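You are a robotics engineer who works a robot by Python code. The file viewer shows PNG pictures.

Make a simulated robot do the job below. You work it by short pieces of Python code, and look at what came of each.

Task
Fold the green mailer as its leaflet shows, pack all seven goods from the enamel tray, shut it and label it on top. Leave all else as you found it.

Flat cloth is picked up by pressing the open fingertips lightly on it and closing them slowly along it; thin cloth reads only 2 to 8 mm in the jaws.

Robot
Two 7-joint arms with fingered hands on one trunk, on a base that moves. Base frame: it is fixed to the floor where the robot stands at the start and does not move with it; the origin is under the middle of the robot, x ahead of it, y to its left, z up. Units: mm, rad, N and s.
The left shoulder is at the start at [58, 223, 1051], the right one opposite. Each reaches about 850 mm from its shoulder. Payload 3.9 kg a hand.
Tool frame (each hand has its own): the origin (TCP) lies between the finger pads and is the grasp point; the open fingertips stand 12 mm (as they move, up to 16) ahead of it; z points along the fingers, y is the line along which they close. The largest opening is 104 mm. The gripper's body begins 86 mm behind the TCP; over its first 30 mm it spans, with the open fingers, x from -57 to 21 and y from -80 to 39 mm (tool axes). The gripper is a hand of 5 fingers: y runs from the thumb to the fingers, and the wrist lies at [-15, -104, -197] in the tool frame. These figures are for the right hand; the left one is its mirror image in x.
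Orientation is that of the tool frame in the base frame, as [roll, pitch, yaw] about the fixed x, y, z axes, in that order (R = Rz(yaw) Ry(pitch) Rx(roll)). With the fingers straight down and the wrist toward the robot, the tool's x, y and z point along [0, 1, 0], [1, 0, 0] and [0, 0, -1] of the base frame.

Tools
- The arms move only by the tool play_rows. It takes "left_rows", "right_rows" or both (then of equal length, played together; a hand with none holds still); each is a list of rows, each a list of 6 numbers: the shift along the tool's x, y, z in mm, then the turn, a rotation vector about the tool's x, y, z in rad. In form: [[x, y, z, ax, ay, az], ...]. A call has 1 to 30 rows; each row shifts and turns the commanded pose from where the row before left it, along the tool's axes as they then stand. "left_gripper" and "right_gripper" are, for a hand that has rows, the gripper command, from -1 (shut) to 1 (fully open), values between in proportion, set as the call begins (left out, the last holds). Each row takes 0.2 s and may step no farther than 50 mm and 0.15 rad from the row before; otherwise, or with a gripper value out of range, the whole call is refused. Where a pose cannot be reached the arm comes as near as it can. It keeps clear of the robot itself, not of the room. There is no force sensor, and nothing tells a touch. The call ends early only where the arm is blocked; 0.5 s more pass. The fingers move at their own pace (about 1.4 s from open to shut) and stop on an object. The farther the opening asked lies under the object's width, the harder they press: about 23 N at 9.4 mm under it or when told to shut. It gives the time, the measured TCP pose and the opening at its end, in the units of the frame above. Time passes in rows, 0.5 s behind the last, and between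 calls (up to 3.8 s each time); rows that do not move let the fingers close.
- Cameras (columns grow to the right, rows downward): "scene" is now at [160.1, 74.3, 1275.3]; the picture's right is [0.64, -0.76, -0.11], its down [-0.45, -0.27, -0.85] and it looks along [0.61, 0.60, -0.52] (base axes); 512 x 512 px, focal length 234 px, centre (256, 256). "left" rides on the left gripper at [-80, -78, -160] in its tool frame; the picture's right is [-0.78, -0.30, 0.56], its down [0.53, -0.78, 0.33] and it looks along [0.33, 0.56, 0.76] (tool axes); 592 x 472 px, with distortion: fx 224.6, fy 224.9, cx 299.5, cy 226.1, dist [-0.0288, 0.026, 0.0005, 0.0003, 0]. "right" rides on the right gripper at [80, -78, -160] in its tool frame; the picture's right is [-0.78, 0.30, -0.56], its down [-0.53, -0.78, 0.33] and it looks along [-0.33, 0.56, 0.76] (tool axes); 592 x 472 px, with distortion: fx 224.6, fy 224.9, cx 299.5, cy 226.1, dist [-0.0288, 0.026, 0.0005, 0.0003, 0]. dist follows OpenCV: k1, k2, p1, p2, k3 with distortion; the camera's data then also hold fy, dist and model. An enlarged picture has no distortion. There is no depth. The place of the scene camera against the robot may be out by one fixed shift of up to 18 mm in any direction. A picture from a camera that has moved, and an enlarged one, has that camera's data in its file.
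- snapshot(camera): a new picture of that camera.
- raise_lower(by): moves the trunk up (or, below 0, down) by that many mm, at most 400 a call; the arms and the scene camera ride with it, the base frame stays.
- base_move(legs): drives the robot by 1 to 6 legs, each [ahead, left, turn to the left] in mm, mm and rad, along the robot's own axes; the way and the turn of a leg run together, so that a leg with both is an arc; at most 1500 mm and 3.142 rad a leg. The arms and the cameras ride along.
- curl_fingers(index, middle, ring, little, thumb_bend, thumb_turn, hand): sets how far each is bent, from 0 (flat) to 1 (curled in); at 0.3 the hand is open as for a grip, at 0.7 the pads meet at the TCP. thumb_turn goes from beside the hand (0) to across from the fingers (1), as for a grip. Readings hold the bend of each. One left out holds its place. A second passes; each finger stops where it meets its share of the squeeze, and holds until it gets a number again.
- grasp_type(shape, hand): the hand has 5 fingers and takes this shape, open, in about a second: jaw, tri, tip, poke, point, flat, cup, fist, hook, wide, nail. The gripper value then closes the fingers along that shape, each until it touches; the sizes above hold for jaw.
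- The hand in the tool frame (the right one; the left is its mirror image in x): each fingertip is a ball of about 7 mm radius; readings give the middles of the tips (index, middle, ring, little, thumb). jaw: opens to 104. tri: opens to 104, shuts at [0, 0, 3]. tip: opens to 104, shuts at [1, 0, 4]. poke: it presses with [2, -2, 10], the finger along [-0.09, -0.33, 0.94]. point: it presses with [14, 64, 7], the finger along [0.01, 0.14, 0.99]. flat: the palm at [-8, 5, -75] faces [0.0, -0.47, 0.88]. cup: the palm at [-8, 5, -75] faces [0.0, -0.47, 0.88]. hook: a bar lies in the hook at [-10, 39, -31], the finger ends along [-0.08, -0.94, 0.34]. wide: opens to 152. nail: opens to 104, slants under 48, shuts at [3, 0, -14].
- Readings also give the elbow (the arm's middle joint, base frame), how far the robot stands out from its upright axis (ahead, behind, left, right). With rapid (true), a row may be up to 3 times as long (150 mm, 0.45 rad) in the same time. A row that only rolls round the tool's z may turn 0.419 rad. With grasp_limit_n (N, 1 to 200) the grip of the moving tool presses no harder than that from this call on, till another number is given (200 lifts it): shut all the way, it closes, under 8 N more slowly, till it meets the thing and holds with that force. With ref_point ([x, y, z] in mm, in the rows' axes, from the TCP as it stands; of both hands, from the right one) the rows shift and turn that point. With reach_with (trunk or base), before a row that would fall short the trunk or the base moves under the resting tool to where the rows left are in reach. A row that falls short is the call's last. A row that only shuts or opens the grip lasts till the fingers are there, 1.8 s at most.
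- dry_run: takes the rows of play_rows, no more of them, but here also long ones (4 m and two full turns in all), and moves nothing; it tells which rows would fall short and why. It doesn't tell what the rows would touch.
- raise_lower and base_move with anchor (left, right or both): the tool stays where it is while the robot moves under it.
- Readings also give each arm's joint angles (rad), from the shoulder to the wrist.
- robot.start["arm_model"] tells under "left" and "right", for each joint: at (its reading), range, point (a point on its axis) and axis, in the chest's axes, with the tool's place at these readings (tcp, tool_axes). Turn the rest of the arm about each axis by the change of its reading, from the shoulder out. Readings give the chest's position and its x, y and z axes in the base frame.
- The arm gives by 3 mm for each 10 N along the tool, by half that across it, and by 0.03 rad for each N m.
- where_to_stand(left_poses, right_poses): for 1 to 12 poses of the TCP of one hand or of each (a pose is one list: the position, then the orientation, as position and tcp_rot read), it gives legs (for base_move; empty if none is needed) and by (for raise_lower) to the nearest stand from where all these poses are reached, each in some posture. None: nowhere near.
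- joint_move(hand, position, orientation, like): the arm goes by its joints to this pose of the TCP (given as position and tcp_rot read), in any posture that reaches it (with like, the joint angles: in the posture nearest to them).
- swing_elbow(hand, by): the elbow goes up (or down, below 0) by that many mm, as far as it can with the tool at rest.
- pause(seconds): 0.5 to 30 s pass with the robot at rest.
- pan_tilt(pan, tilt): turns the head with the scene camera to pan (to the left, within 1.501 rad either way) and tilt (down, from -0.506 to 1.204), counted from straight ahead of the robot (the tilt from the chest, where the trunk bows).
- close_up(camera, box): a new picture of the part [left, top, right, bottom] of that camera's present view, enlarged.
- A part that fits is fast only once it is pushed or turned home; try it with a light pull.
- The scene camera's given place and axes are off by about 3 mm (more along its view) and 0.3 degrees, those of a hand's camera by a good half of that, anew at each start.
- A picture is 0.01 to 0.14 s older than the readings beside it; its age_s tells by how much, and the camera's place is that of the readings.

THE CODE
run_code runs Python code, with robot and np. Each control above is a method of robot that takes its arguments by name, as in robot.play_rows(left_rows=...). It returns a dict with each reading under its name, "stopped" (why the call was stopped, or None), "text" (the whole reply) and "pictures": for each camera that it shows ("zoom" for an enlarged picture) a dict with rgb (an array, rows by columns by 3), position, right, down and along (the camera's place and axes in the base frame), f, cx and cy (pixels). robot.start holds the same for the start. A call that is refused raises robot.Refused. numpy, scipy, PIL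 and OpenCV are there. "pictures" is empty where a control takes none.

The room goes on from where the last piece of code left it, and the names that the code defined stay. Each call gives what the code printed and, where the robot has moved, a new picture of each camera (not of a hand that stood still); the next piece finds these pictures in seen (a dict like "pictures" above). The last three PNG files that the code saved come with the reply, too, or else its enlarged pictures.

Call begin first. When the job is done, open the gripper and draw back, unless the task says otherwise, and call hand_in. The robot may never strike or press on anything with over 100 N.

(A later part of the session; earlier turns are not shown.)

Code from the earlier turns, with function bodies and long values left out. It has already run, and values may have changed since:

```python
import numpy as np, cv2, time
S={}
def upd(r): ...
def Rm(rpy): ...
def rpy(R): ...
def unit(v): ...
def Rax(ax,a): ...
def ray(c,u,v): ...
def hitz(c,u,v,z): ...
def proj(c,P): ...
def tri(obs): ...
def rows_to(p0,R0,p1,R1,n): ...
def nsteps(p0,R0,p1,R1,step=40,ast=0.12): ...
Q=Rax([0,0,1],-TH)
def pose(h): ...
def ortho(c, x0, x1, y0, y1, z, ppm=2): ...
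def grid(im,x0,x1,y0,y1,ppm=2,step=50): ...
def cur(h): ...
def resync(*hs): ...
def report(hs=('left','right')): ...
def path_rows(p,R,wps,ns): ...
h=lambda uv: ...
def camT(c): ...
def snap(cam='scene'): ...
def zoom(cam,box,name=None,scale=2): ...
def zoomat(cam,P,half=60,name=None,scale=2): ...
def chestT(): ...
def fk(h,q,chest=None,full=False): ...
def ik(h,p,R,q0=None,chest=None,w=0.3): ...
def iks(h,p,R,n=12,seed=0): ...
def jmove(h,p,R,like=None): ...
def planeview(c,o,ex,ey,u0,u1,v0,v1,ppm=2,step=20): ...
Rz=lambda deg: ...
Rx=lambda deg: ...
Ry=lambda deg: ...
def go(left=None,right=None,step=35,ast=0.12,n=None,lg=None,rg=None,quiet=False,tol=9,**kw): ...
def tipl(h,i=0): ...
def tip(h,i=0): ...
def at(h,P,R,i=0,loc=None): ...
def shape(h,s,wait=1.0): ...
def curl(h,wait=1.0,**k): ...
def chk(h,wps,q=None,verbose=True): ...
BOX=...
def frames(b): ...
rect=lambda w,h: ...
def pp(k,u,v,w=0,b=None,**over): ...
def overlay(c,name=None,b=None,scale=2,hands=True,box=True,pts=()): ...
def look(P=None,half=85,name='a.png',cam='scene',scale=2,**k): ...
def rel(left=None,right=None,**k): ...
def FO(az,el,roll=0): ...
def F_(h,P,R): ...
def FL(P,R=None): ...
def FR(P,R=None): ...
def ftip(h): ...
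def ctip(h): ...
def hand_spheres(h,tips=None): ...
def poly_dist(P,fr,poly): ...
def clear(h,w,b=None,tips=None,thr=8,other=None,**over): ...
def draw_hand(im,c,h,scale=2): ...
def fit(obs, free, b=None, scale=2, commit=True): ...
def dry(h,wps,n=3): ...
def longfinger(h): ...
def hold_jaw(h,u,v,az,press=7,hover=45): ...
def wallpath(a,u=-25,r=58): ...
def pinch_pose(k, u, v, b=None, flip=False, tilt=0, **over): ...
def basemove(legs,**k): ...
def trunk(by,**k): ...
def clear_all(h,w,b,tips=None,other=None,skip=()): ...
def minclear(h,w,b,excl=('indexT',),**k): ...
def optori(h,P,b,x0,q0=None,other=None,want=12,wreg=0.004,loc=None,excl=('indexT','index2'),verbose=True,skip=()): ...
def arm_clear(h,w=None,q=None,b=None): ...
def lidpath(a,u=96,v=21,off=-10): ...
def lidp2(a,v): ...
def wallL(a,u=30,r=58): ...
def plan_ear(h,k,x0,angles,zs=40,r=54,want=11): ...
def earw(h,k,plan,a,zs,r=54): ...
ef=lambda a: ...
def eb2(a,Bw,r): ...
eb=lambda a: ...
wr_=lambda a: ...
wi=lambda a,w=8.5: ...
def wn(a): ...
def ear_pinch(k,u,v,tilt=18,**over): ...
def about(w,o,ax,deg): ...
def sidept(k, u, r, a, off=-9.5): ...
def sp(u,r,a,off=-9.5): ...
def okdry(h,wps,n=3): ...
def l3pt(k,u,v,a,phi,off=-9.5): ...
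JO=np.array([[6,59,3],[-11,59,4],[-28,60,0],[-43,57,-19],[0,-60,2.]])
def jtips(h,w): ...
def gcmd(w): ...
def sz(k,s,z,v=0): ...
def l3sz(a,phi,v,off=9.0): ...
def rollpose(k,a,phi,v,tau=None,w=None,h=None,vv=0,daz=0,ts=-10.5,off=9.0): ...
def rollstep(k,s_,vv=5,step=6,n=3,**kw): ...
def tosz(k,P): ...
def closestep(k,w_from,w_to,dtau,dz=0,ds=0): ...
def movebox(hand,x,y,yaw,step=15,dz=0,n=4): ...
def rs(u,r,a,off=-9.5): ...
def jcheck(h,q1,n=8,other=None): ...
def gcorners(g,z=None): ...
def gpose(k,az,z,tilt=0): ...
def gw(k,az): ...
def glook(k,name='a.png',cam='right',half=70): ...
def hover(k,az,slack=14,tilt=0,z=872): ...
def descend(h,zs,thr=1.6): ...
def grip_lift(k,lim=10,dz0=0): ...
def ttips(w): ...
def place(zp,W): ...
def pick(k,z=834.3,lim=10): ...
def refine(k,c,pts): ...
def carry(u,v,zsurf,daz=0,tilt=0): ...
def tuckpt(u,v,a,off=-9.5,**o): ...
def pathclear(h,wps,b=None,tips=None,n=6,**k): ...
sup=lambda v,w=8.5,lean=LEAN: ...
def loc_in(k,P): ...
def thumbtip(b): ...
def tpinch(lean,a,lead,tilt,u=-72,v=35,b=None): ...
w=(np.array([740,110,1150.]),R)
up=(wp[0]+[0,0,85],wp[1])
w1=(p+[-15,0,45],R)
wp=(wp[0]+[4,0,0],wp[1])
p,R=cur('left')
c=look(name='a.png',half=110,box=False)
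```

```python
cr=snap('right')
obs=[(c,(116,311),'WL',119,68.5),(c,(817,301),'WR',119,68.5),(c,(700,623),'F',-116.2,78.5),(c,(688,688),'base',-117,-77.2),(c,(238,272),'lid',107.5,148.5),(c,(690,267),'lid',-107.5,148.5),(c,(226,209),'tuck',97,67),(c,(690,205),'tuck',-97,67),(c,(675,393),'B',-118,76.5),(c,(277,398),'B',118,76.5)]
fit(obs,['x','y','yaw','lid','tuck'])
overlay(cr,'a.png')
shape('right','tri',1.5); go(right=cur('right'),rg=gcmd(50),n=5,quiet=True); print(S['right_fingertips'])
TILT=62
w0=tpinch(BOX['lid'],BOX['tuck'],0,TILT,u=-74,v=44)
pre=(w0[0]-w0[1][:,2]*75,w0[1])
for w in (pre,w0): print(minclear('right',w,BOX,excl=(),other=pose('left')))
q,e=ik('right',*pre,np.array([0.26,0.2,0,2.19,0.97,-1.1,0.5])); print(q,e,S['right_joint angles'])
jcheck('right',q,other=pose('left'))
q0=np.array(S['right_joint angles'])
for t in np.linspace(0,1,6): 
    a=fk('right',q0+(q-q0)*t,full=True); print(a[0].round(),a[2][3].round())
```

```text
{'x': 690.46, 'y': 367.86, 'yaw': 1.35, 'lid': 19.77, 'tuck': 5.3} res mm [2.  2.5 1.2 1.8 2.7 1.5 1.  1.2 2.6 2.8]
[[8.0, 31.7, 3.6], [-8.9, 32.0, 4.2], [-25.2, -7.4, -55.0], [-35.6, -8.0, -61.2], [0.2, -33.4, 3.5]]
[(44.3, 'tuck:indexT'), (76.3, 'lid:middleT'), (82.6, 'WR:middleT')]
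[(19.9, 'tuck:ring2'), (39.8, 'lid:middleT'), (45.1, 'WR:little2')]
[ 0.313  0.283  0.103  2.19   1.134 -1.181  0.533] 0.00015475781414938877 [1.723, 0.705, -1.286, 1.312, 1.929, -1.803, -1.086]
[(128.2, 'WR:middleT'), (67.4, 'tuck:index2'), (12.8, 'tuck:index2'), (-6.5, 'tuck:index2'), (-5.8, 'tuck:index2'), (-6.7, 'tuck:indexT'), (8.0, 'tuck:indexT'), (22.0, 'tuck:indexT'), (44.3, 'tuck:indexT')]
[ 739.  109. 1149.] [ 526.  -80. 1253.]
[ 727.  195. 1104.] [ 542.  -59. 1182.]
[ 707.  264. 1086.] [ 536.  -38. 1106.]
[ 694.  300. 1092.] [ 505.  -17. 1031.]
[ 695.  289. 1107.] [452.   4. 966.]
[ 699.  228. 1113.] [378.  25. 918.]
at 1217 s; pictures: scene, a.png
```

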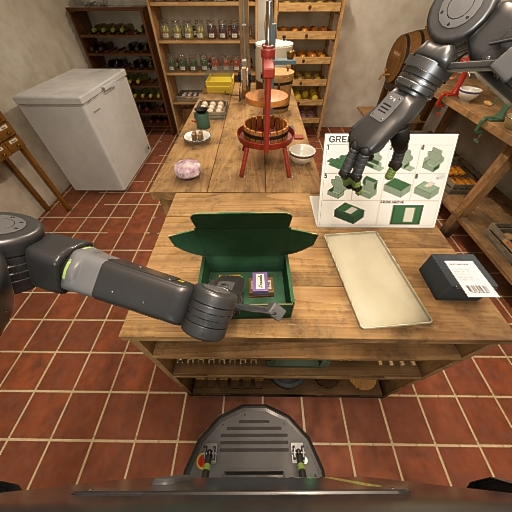

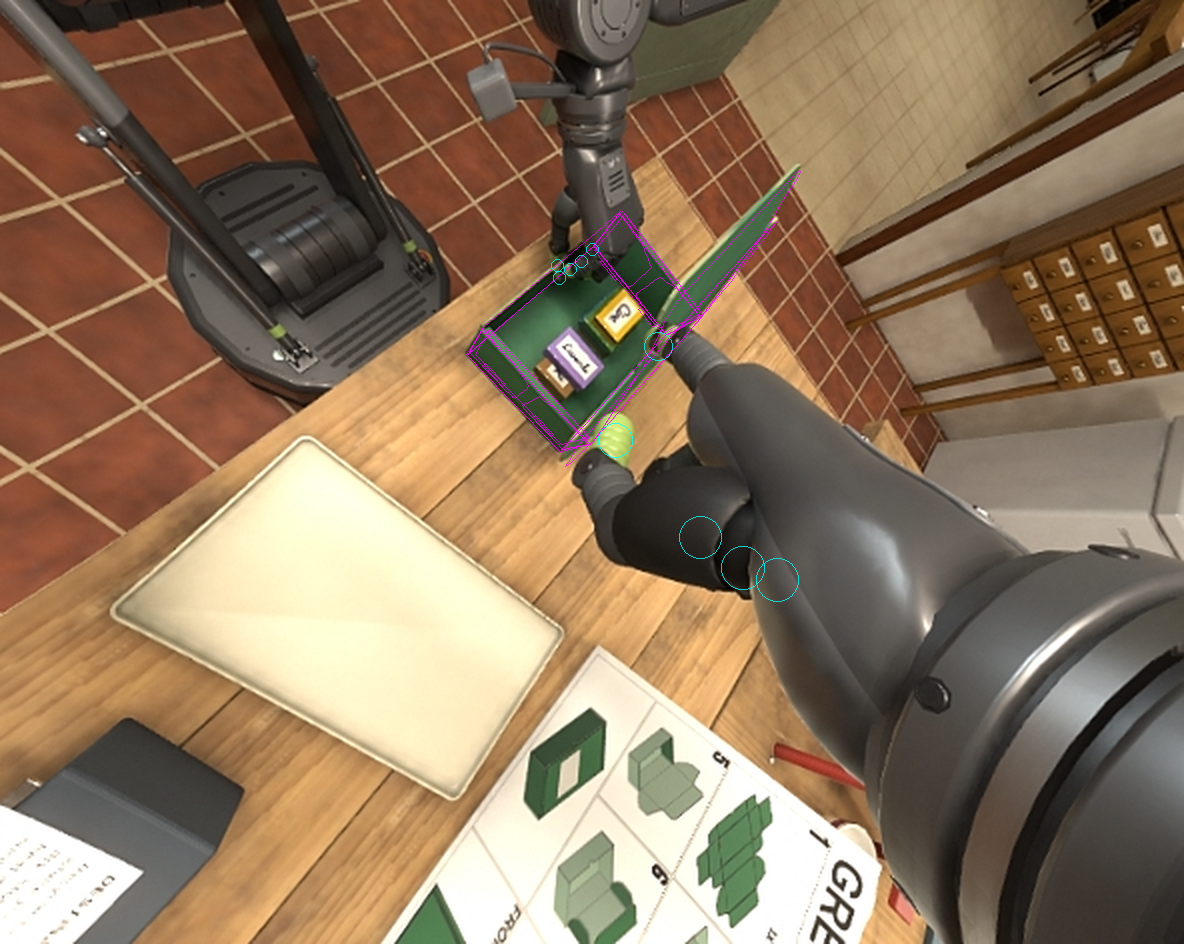

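```python
far=(pre[0]+[10,-150,10],pre[1])
qf,e=ik('right',*far,q); print(qf,e); jcheck('right',qf,other=pose('left'))
for t in np.linspace(0,1,6): 
    a=fk('right',q0+(qf-q0)*t,full=True); print(a[0].round(),a[2][3].round())
print(dry('right',[far,pre],n=6))
```

```text
[ 0.356  0.463  0.431  1.922  1.513 -1.357  0.295] 0.0004793026738350162
[(128.2, 'WR:middleT'), (84.8, 'tuck:indexT'), (51.9, 'tuck:indexT'), (37.0, 'tuck:indexT'), (41.6, 'tuck:indexT'), (58.3, 'tuck:indexT'), (86.2, 'tuck:indexT'), (125.3, 'WR:thumbT'), (152.5, 'WR:thumbT')]
[ 739.  109. 1149.] [ 526.  -80. 1253.]
[ 729.  175. 1130.] [ 536.  -69. 1186.]
[ 719.  211. 1129.] [ 526.  -60. 1117.]
[ 716.  207. 1136.] [ 497.  -51. 1050.]
[ 718.  161. 1137.] [447. -43. 990.]
[ 709.   78. 1123.] [381. -35. 945.]
every row is in reach
at 1217 s; pictures: scene
```

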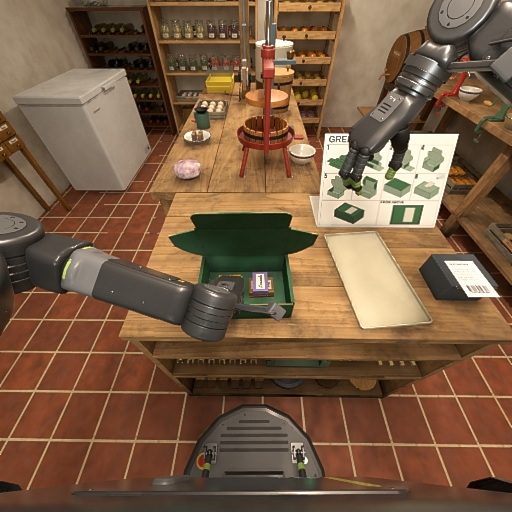

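```python
far=(pre[0]+[10,-175,15],pre[1]); qf,e=ik('right',*far,qf); jcheck('right',qf,other=pose('left'))
jmove('right',*far,like=qf)
okdry('right',[pre]); go(right=pre,step=30)
print(S['right_joint angles'],S['right_elbow'])
c=look(name='a.png',half=110,P=[720,320,980])
overlay(snap('right'),'b.png')
```

```text
[(128.2, 'WR:middleT'), (88.6, 'tuck:indexT'), (60.3, 'tuck:indexT'), (49.5, 'tuck:indexT'), (56.5, 'tuck:indexT'), (75.9, 'tuck:indexT'), (107.3, 'tuck:indexT'), (141.4, 'WR:thumbT'), (173.7, 'WR:thumbT')]
right: p=[ 709.1   52.4 1128.7] w=49.3 err=[-0.2 -0.4  0.6] aerr=[ 0.    -0.002  0.006]
None [0.082, 1.264, 0.026, 1.857, 2.407, -0.616, -0.133]
right: p=[ 701.2  227.9 1112.5] w=49.3 err=[ 1.9  0.  -0.6] aerr=[ 0.001 -0.001 -0.004]
[0.646, 1.134, -0.714, 2.183, 1.086, -0.286, 1.136] [402.4, -2.0, 1098.8]
at 1223 s; pictures: scene, right, a.png, b.png
```

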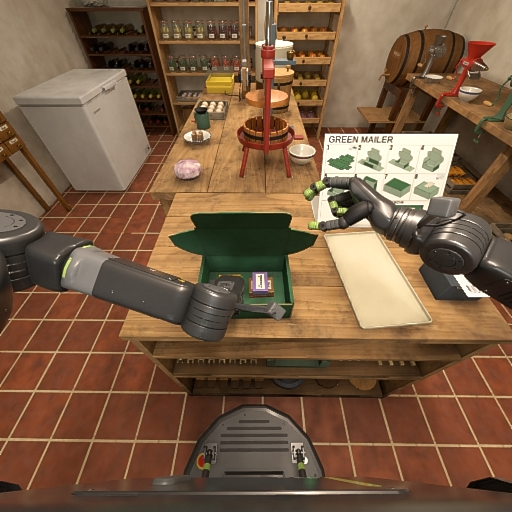

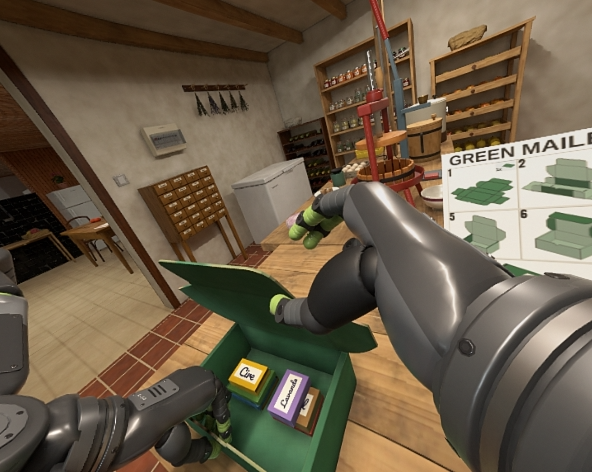

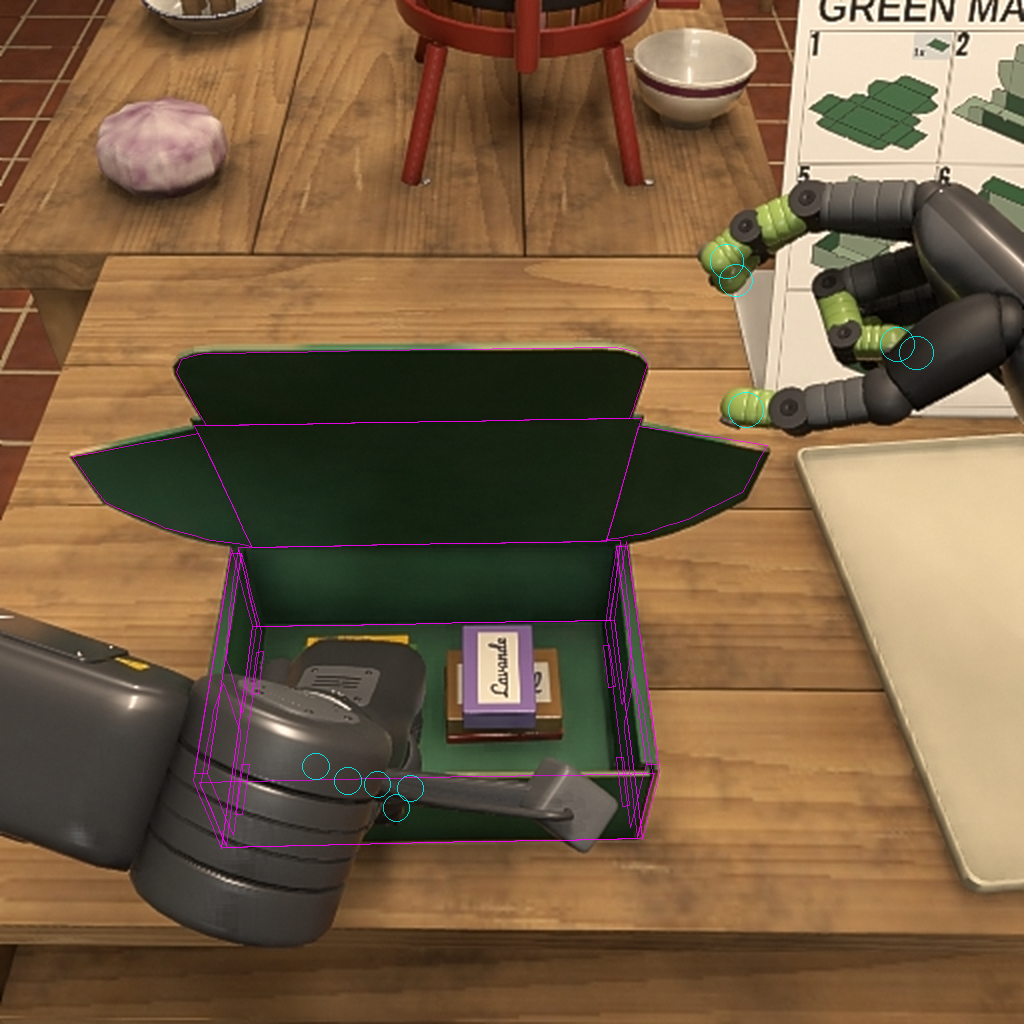

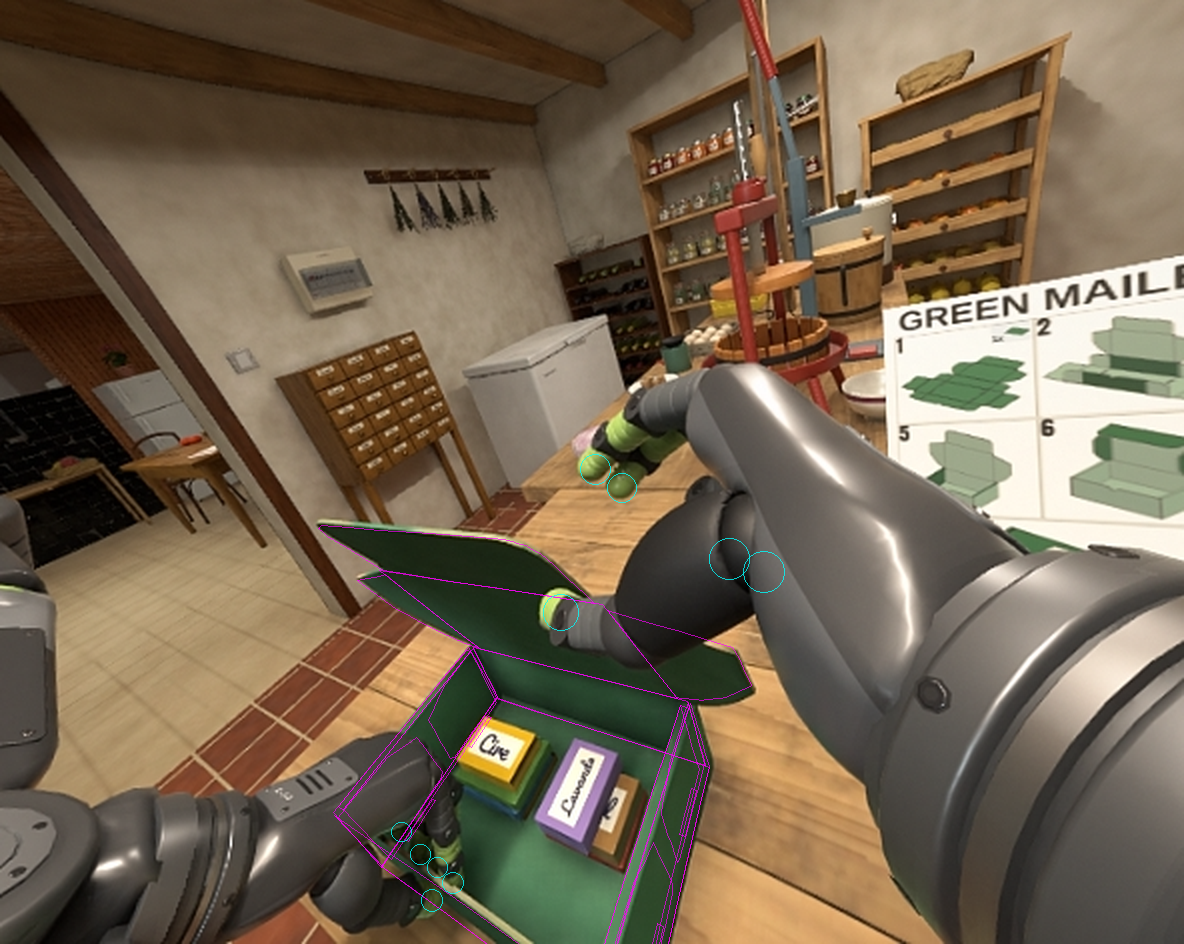

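```python
upd(robot.swing_elbow(hand='right',by=-180)); print(S['right_joint angles'],Q@np.array(S['right_elbow'])); report(('right',))
SEQ=[(12,9,12),(4,22,23),(-2,38,25),(-7,55,24),(-11,72,22),(-14,86,20),(-16,98,17)]
WT=[tpinch(l,a,ld,TILT,u=-74,v=44) for l,a,ld in SEQ]
print(dry('right',[w0]+WT,n=3)); q=chk('right',[w0]+WT)
for (l,a,ld),w in zip(SEQ,WT): print(minclear('right',w,dict(BOX,lid=l,tuck=a),tips=ttips(0),excl=('indexT','middleT','thumbT','index2','middle2','thumb2'),other=pose('left')))
```

```text
[0.309, 0.346, 0.073, 2.187, 1.157, -1.121, 0.56] [374.784   7.565 923.2  ]
right: p=[ 700.2  228.3 1111.6] w=49.3 err=[ 0.9  0.5 -1.5] aerr=[-0.002 -0.001 -0.002]
every row is in reach
right [ 711.  294. 1081.] err 0.0 [ 0.29  0.2  -0.1   2.14  0.95 -1.04  0.54] margin 0.37 elbow [373.  55. 907.]
right [ 734.  295. 1086.] err 0.0 [ 0.32  0.2  -0.11  2.06  1.02 -0.91  0.36] margin 0.45 elbow [380.  57. 909.]
right [ 751.  295. 1087.] err 0.0 [ 0.29  0.16 -0.09  1.95  1.3  -0.73 -0.15] margin 0.56 elbow [372.  70. 904.]
right [ 760.  295. 1083.] err 0.0 [ 0.28  0.06 -0.02  1.84  1.57 -0.77 -0.63] margin 0.46 elbow [371. 101. 900.]
right [ 765.  296. 1076.] err 0.0 [ 0.29 -0.04  0.06  1.71  1.77 -0.9  -1.03] margin 0.36 elbow [375. 131. 901.]
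right [ 769.  296. 1066.] err 0.0 [ 0.33 -0.1   0.13  1.57  1.91 -1.06 -1.36] margin 0.30 elbow [386. 150. 907.]
right [ 773.  296. 1056.] err 0.0 [ 0.38 -0.12  0.18  1.43  2.   -1.21 -1.59] margin 0.28 elbow [400. 157. 914.]
right [ 776.  296. 1047.] err 0.0 [ 0.43 -0.13  0.21  1.3   2.06 -1.33 -1.76] margin 0.27 elbow [414. 158. 921.]
[(4.4, 'tuck:index1'), (43.4, 'lid:ring2'), (47.4, 'WR:little2')]
[(1.0, 'tuck:index1'), (44.4, 'lid:ring2'), (46.7, 'WR:littleT')]
[(0.6, 'tuck:index1'), (44.4, 'lid:ring2'), (44.6, 'WR:littleT')]
[(0.8, 'tuck:index1'), (41.8, 'WR:littleT'), (44.4, 'lid:ring2')]
[(1.3, 'tuck:index1'), (38.1, 'WR:littleT'), (44.3, 'lid:ring2')]
[(1.8, 'tuck:index1'), (34.5, 'WR:littleT'), (41.6, 'lid:thumb1')]
[(2.7, 'tuck:index1'), (31.0, 'WR:littleT'), (35.1, 'lid:thumb1')]
at 1225 s; pictures: scene
```

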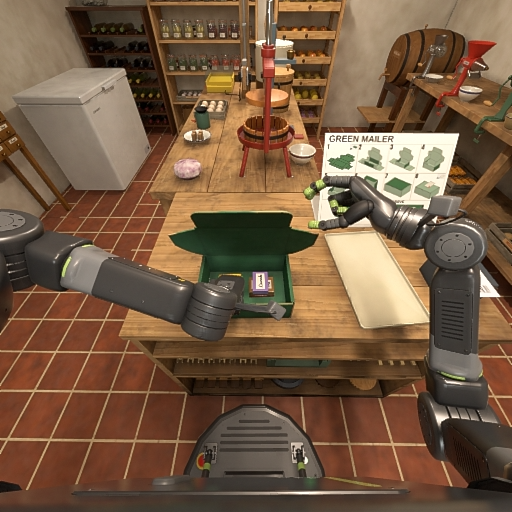

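```python
go(right=w0,step=15)
go(right=w0,rg=-1,n=7,grasp_limit_n=20); print(S['right_fingertips'])
go(right=WT[:3],step=8,ast=0.07); print(S['right_fingertips'],S['right_joint angles'])
BOX.update(lid=-2,tuck=38)
c=look(name='a.png',half=110,P=[720,320,980])
overlay(snap('right'),'b.png')
```

```text
right: p=[ 712.7  294.8 1080.7] w=49.3 err=[1.4 0.5 0.1] aerr=[ 0.002  0.    -0.002]
right: p=[ 712.6  294.9 1080.6] w=0.1 err=[1.3 0.5 0. ] aerr=[ 0.002  0.002 -0.002]
[[7.9, 4.4, 5.5], [-7.7, 5.5, 2.6], [-24.5, -5.6, -64.3], [-37.6, -6.2, -69.0], [-0.3, -7.9, 2.9]]
right: p=[ 759.8  294.5 1083.9] w=0.1 err=[ 0.1 -1.   1. ] aerr=[-0.002  0.014  0.006]
[[8.8, 6.7, 5.5], [-10.1, 2.3, 1.8], [-24.8, -2.9, -65.6], [-37.0, -5.9, -69.7], [2.8, -7.5, 3.0]] [0.293, 0.223, -0.155, 1.845, 1.688, -0.602, -0.623]
at 1233 s; pictures: scene, right, a.png, b.png
```

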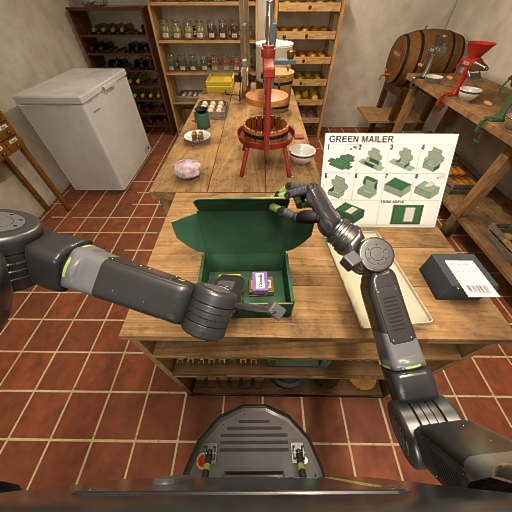

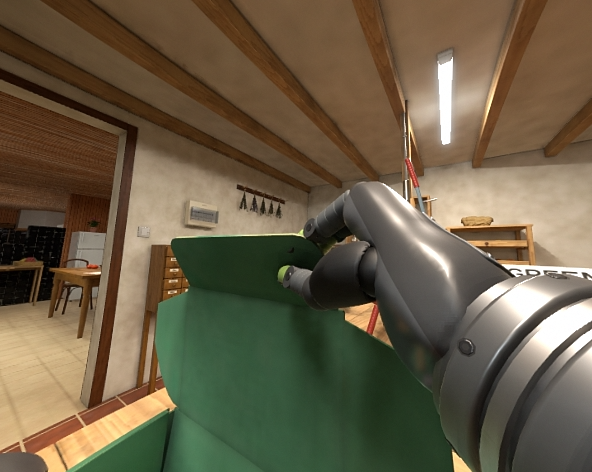

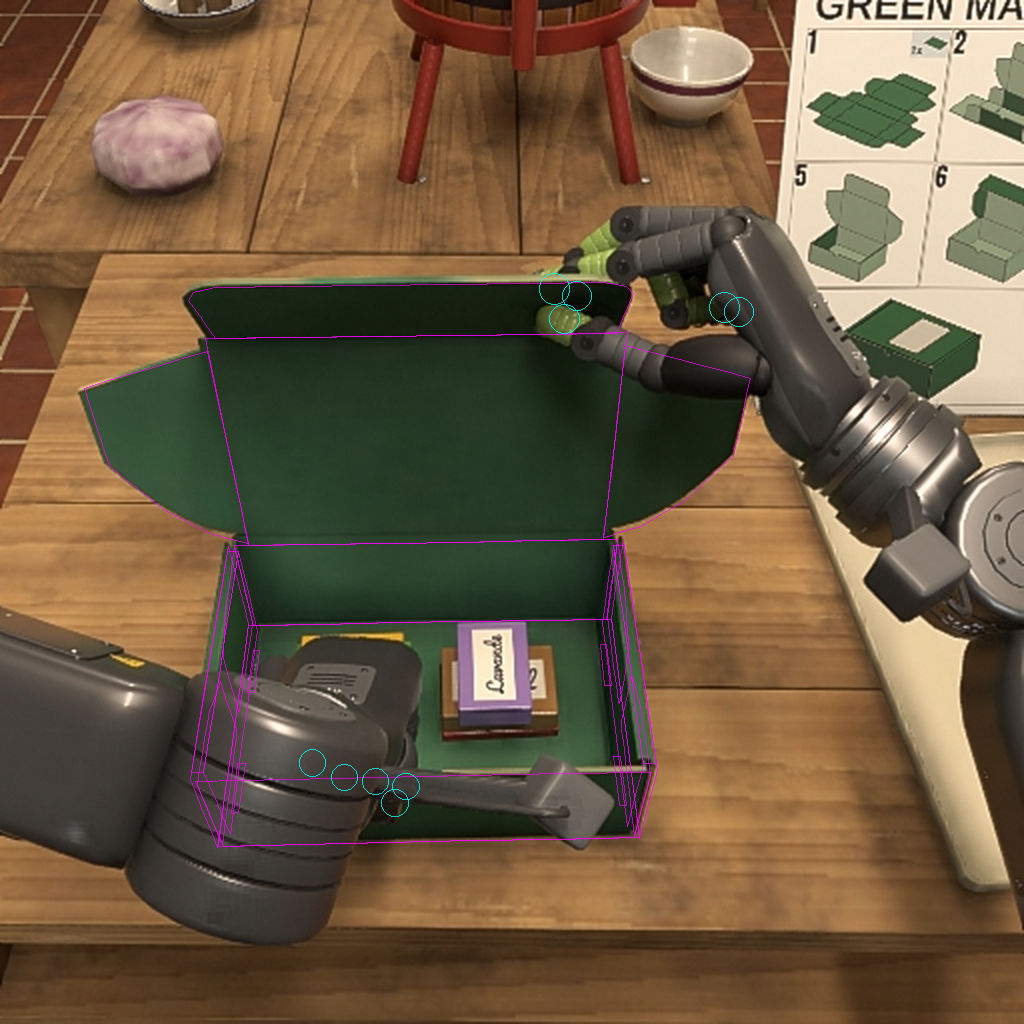

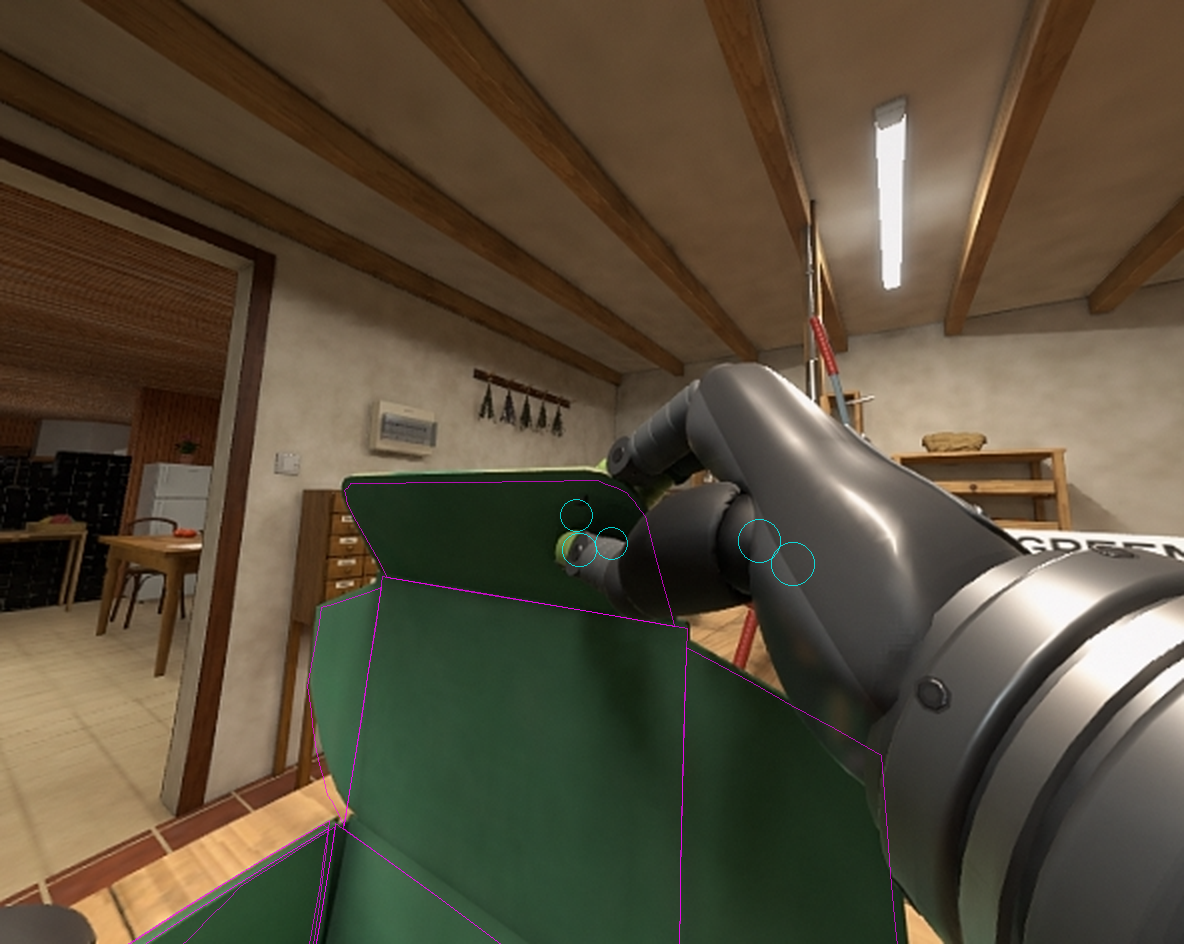

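```python
okdry('right',WT[3:])
go(right=WT[3:],step=8,ast=0.07); print(S['right_fingertips'],S['right_joint angles'])
BOX.update(lid=-16,tuck=97)
c=look(name='a.png',half=110,P=[720,320,980])
overlay(snap('right'),'b.png')
# unload straight away: roll back to where the tuck rests
WB=[tpinch(l,a,ld,TILT,u=-74,v=44) for l,a,ld in [(-10,84,8),(-3,72,0)]]
go(right=WB,step=10,ast=0.1)
BOX.update(lid=-3,tuck=72)
overlay(snap('right'),'c.png')
```

```text
right: p=[ 775.7  296.4 1049.8] w=0.1 err=[-0.5  0.5  2.7] aerr=[ 0.01   0.003 -0.005]
[[8.8, 6.5, 4.7], [-9.0, 4.9, 4.8], [-24.8, -2.9, -65.6], [-37.0, -5.9, -69.7], [-1.1, -7.7, 1.9]] [0.401, 0.005, 0.014, 1.312, 2.278, -1.199, -1.847]
right: p=[ 745.   294.7 1064.2] w=0.1 err=[-1.1 -0.4  0.7] aerr=[ 0.005  0.008 -0.006]
at 1237 s; pictures: scene, right, a.png, b.png, c.png
```

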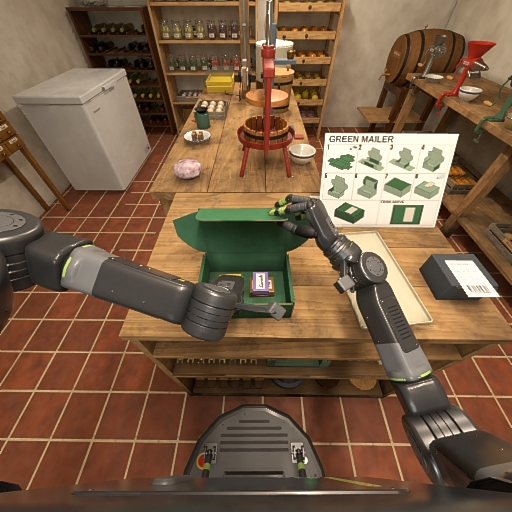

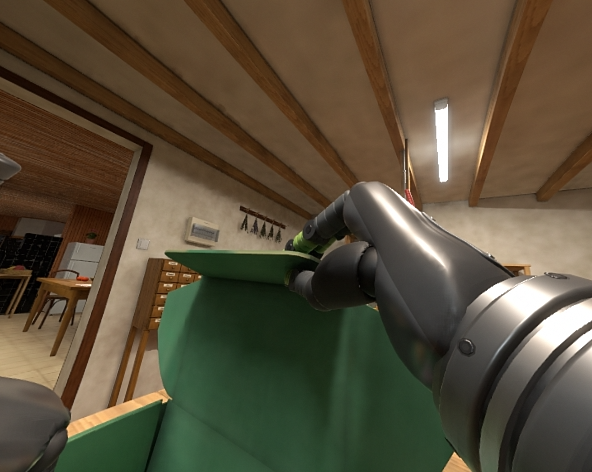

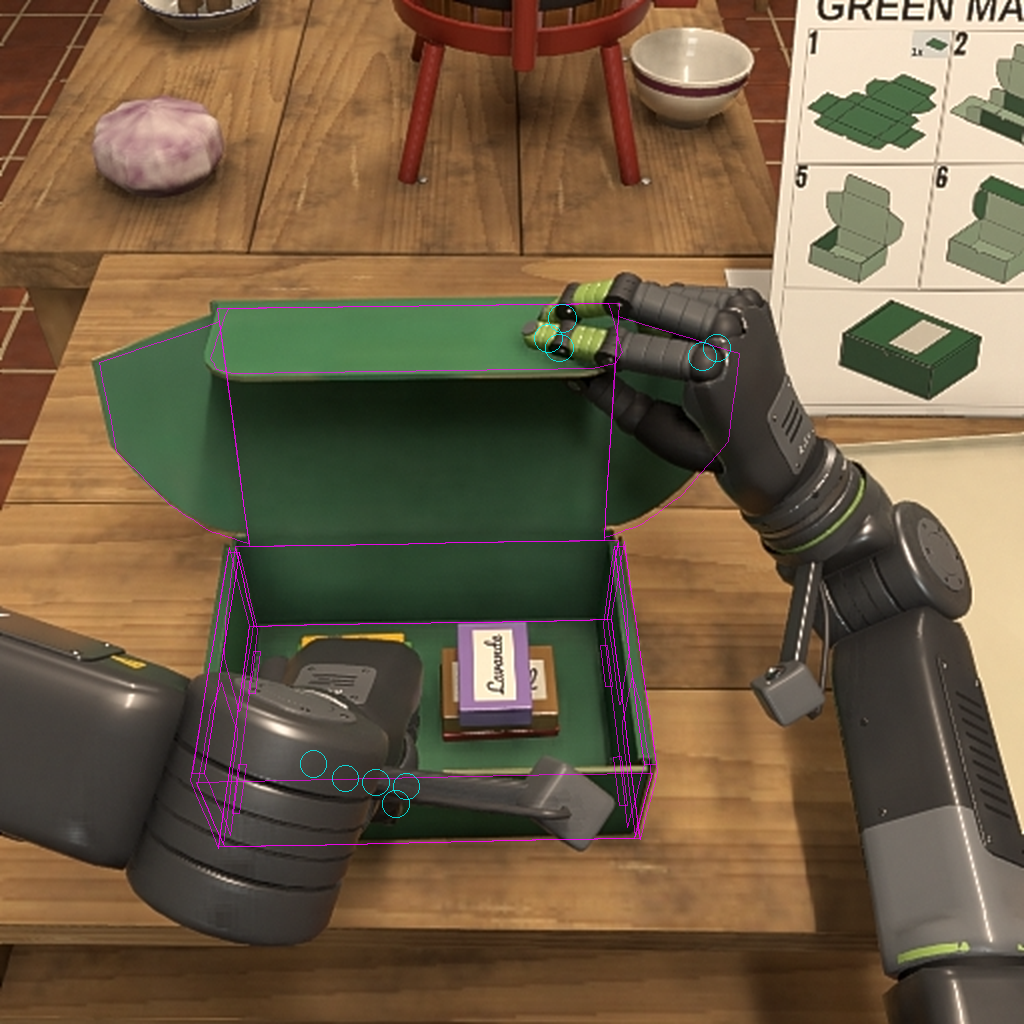

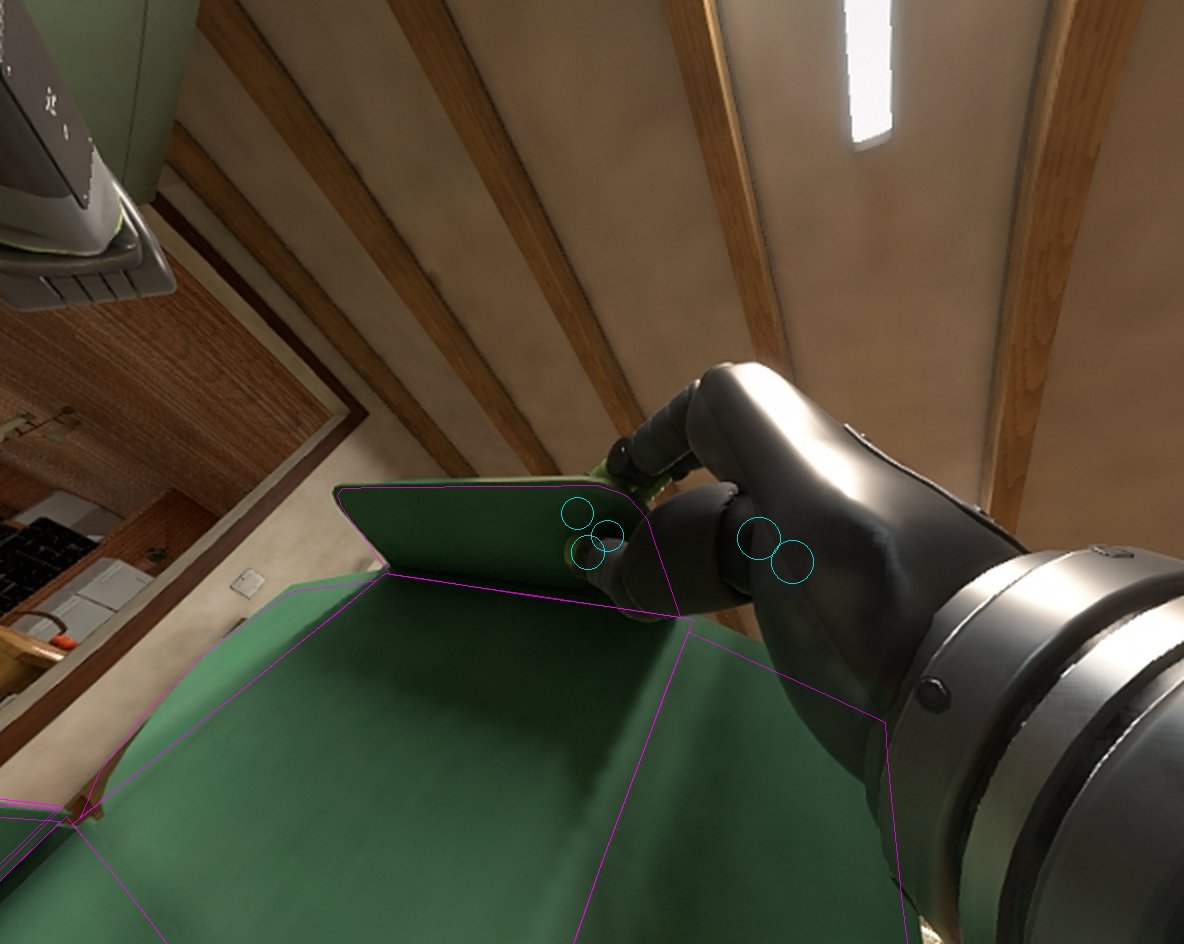

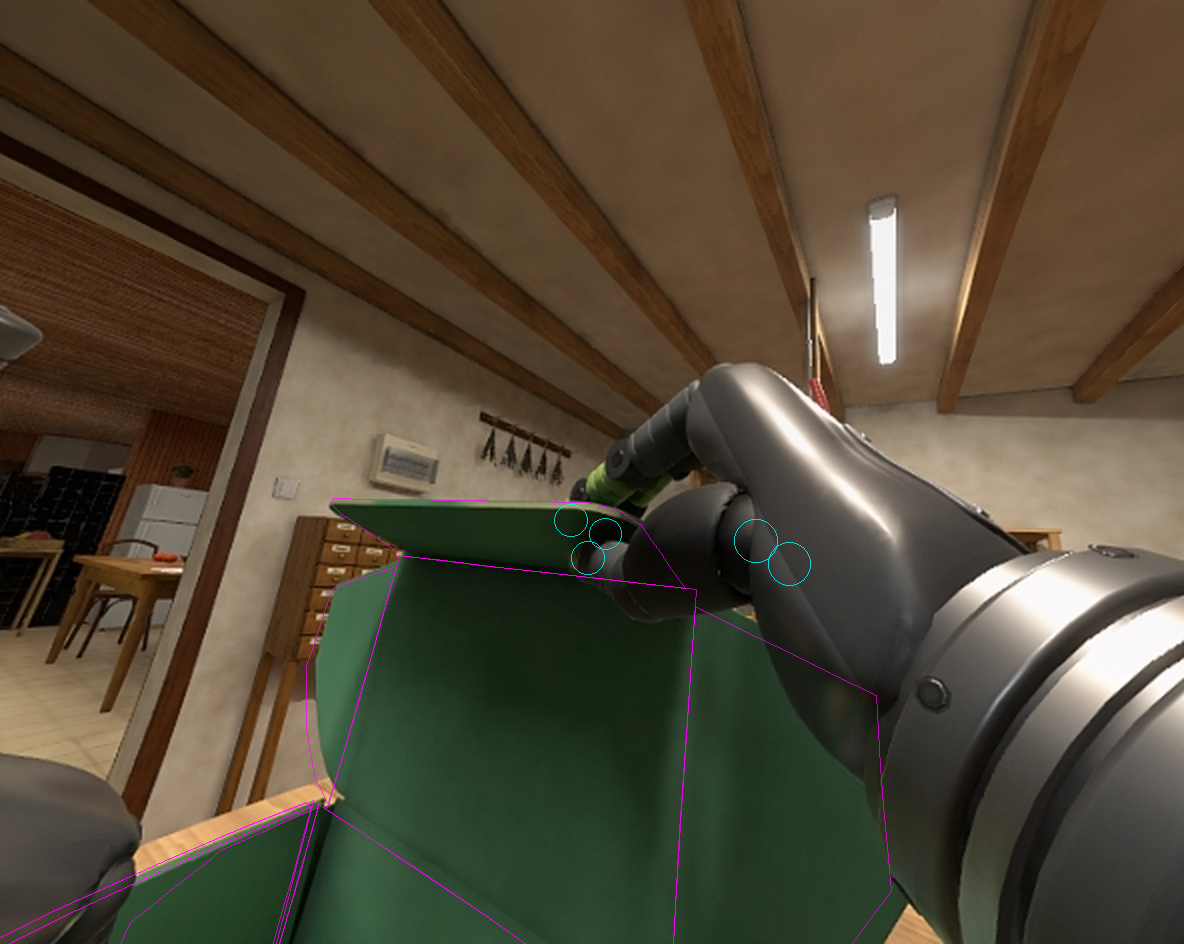

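```python
go(right=cur('right'),rg=gcmd(55),n=6,quiet=True)
p,R=cur('right'); w=(p-R[:,2]*70,R); w2=(w[0]+[-10,-60,20],R)
okdry('right',[w,w2]); go(right=[w,w2],step=20)
c=look(name='a.png',half=110,P=[720,340,960],box=False)
cr=snap('right'); overlay(cr,'b.png',box=False); cl=snap('left'); overlay(cl,'c.png',box=False)
```

```text
right: p=[ 708.3  174.1 1096.1] w=55.1 err=[ 0.8  1.4 -0.5] aerr=[ 0.002  0.002 -0.003]
at 1243 s; pictures: scene, right, a.png, b.png, c.png
```

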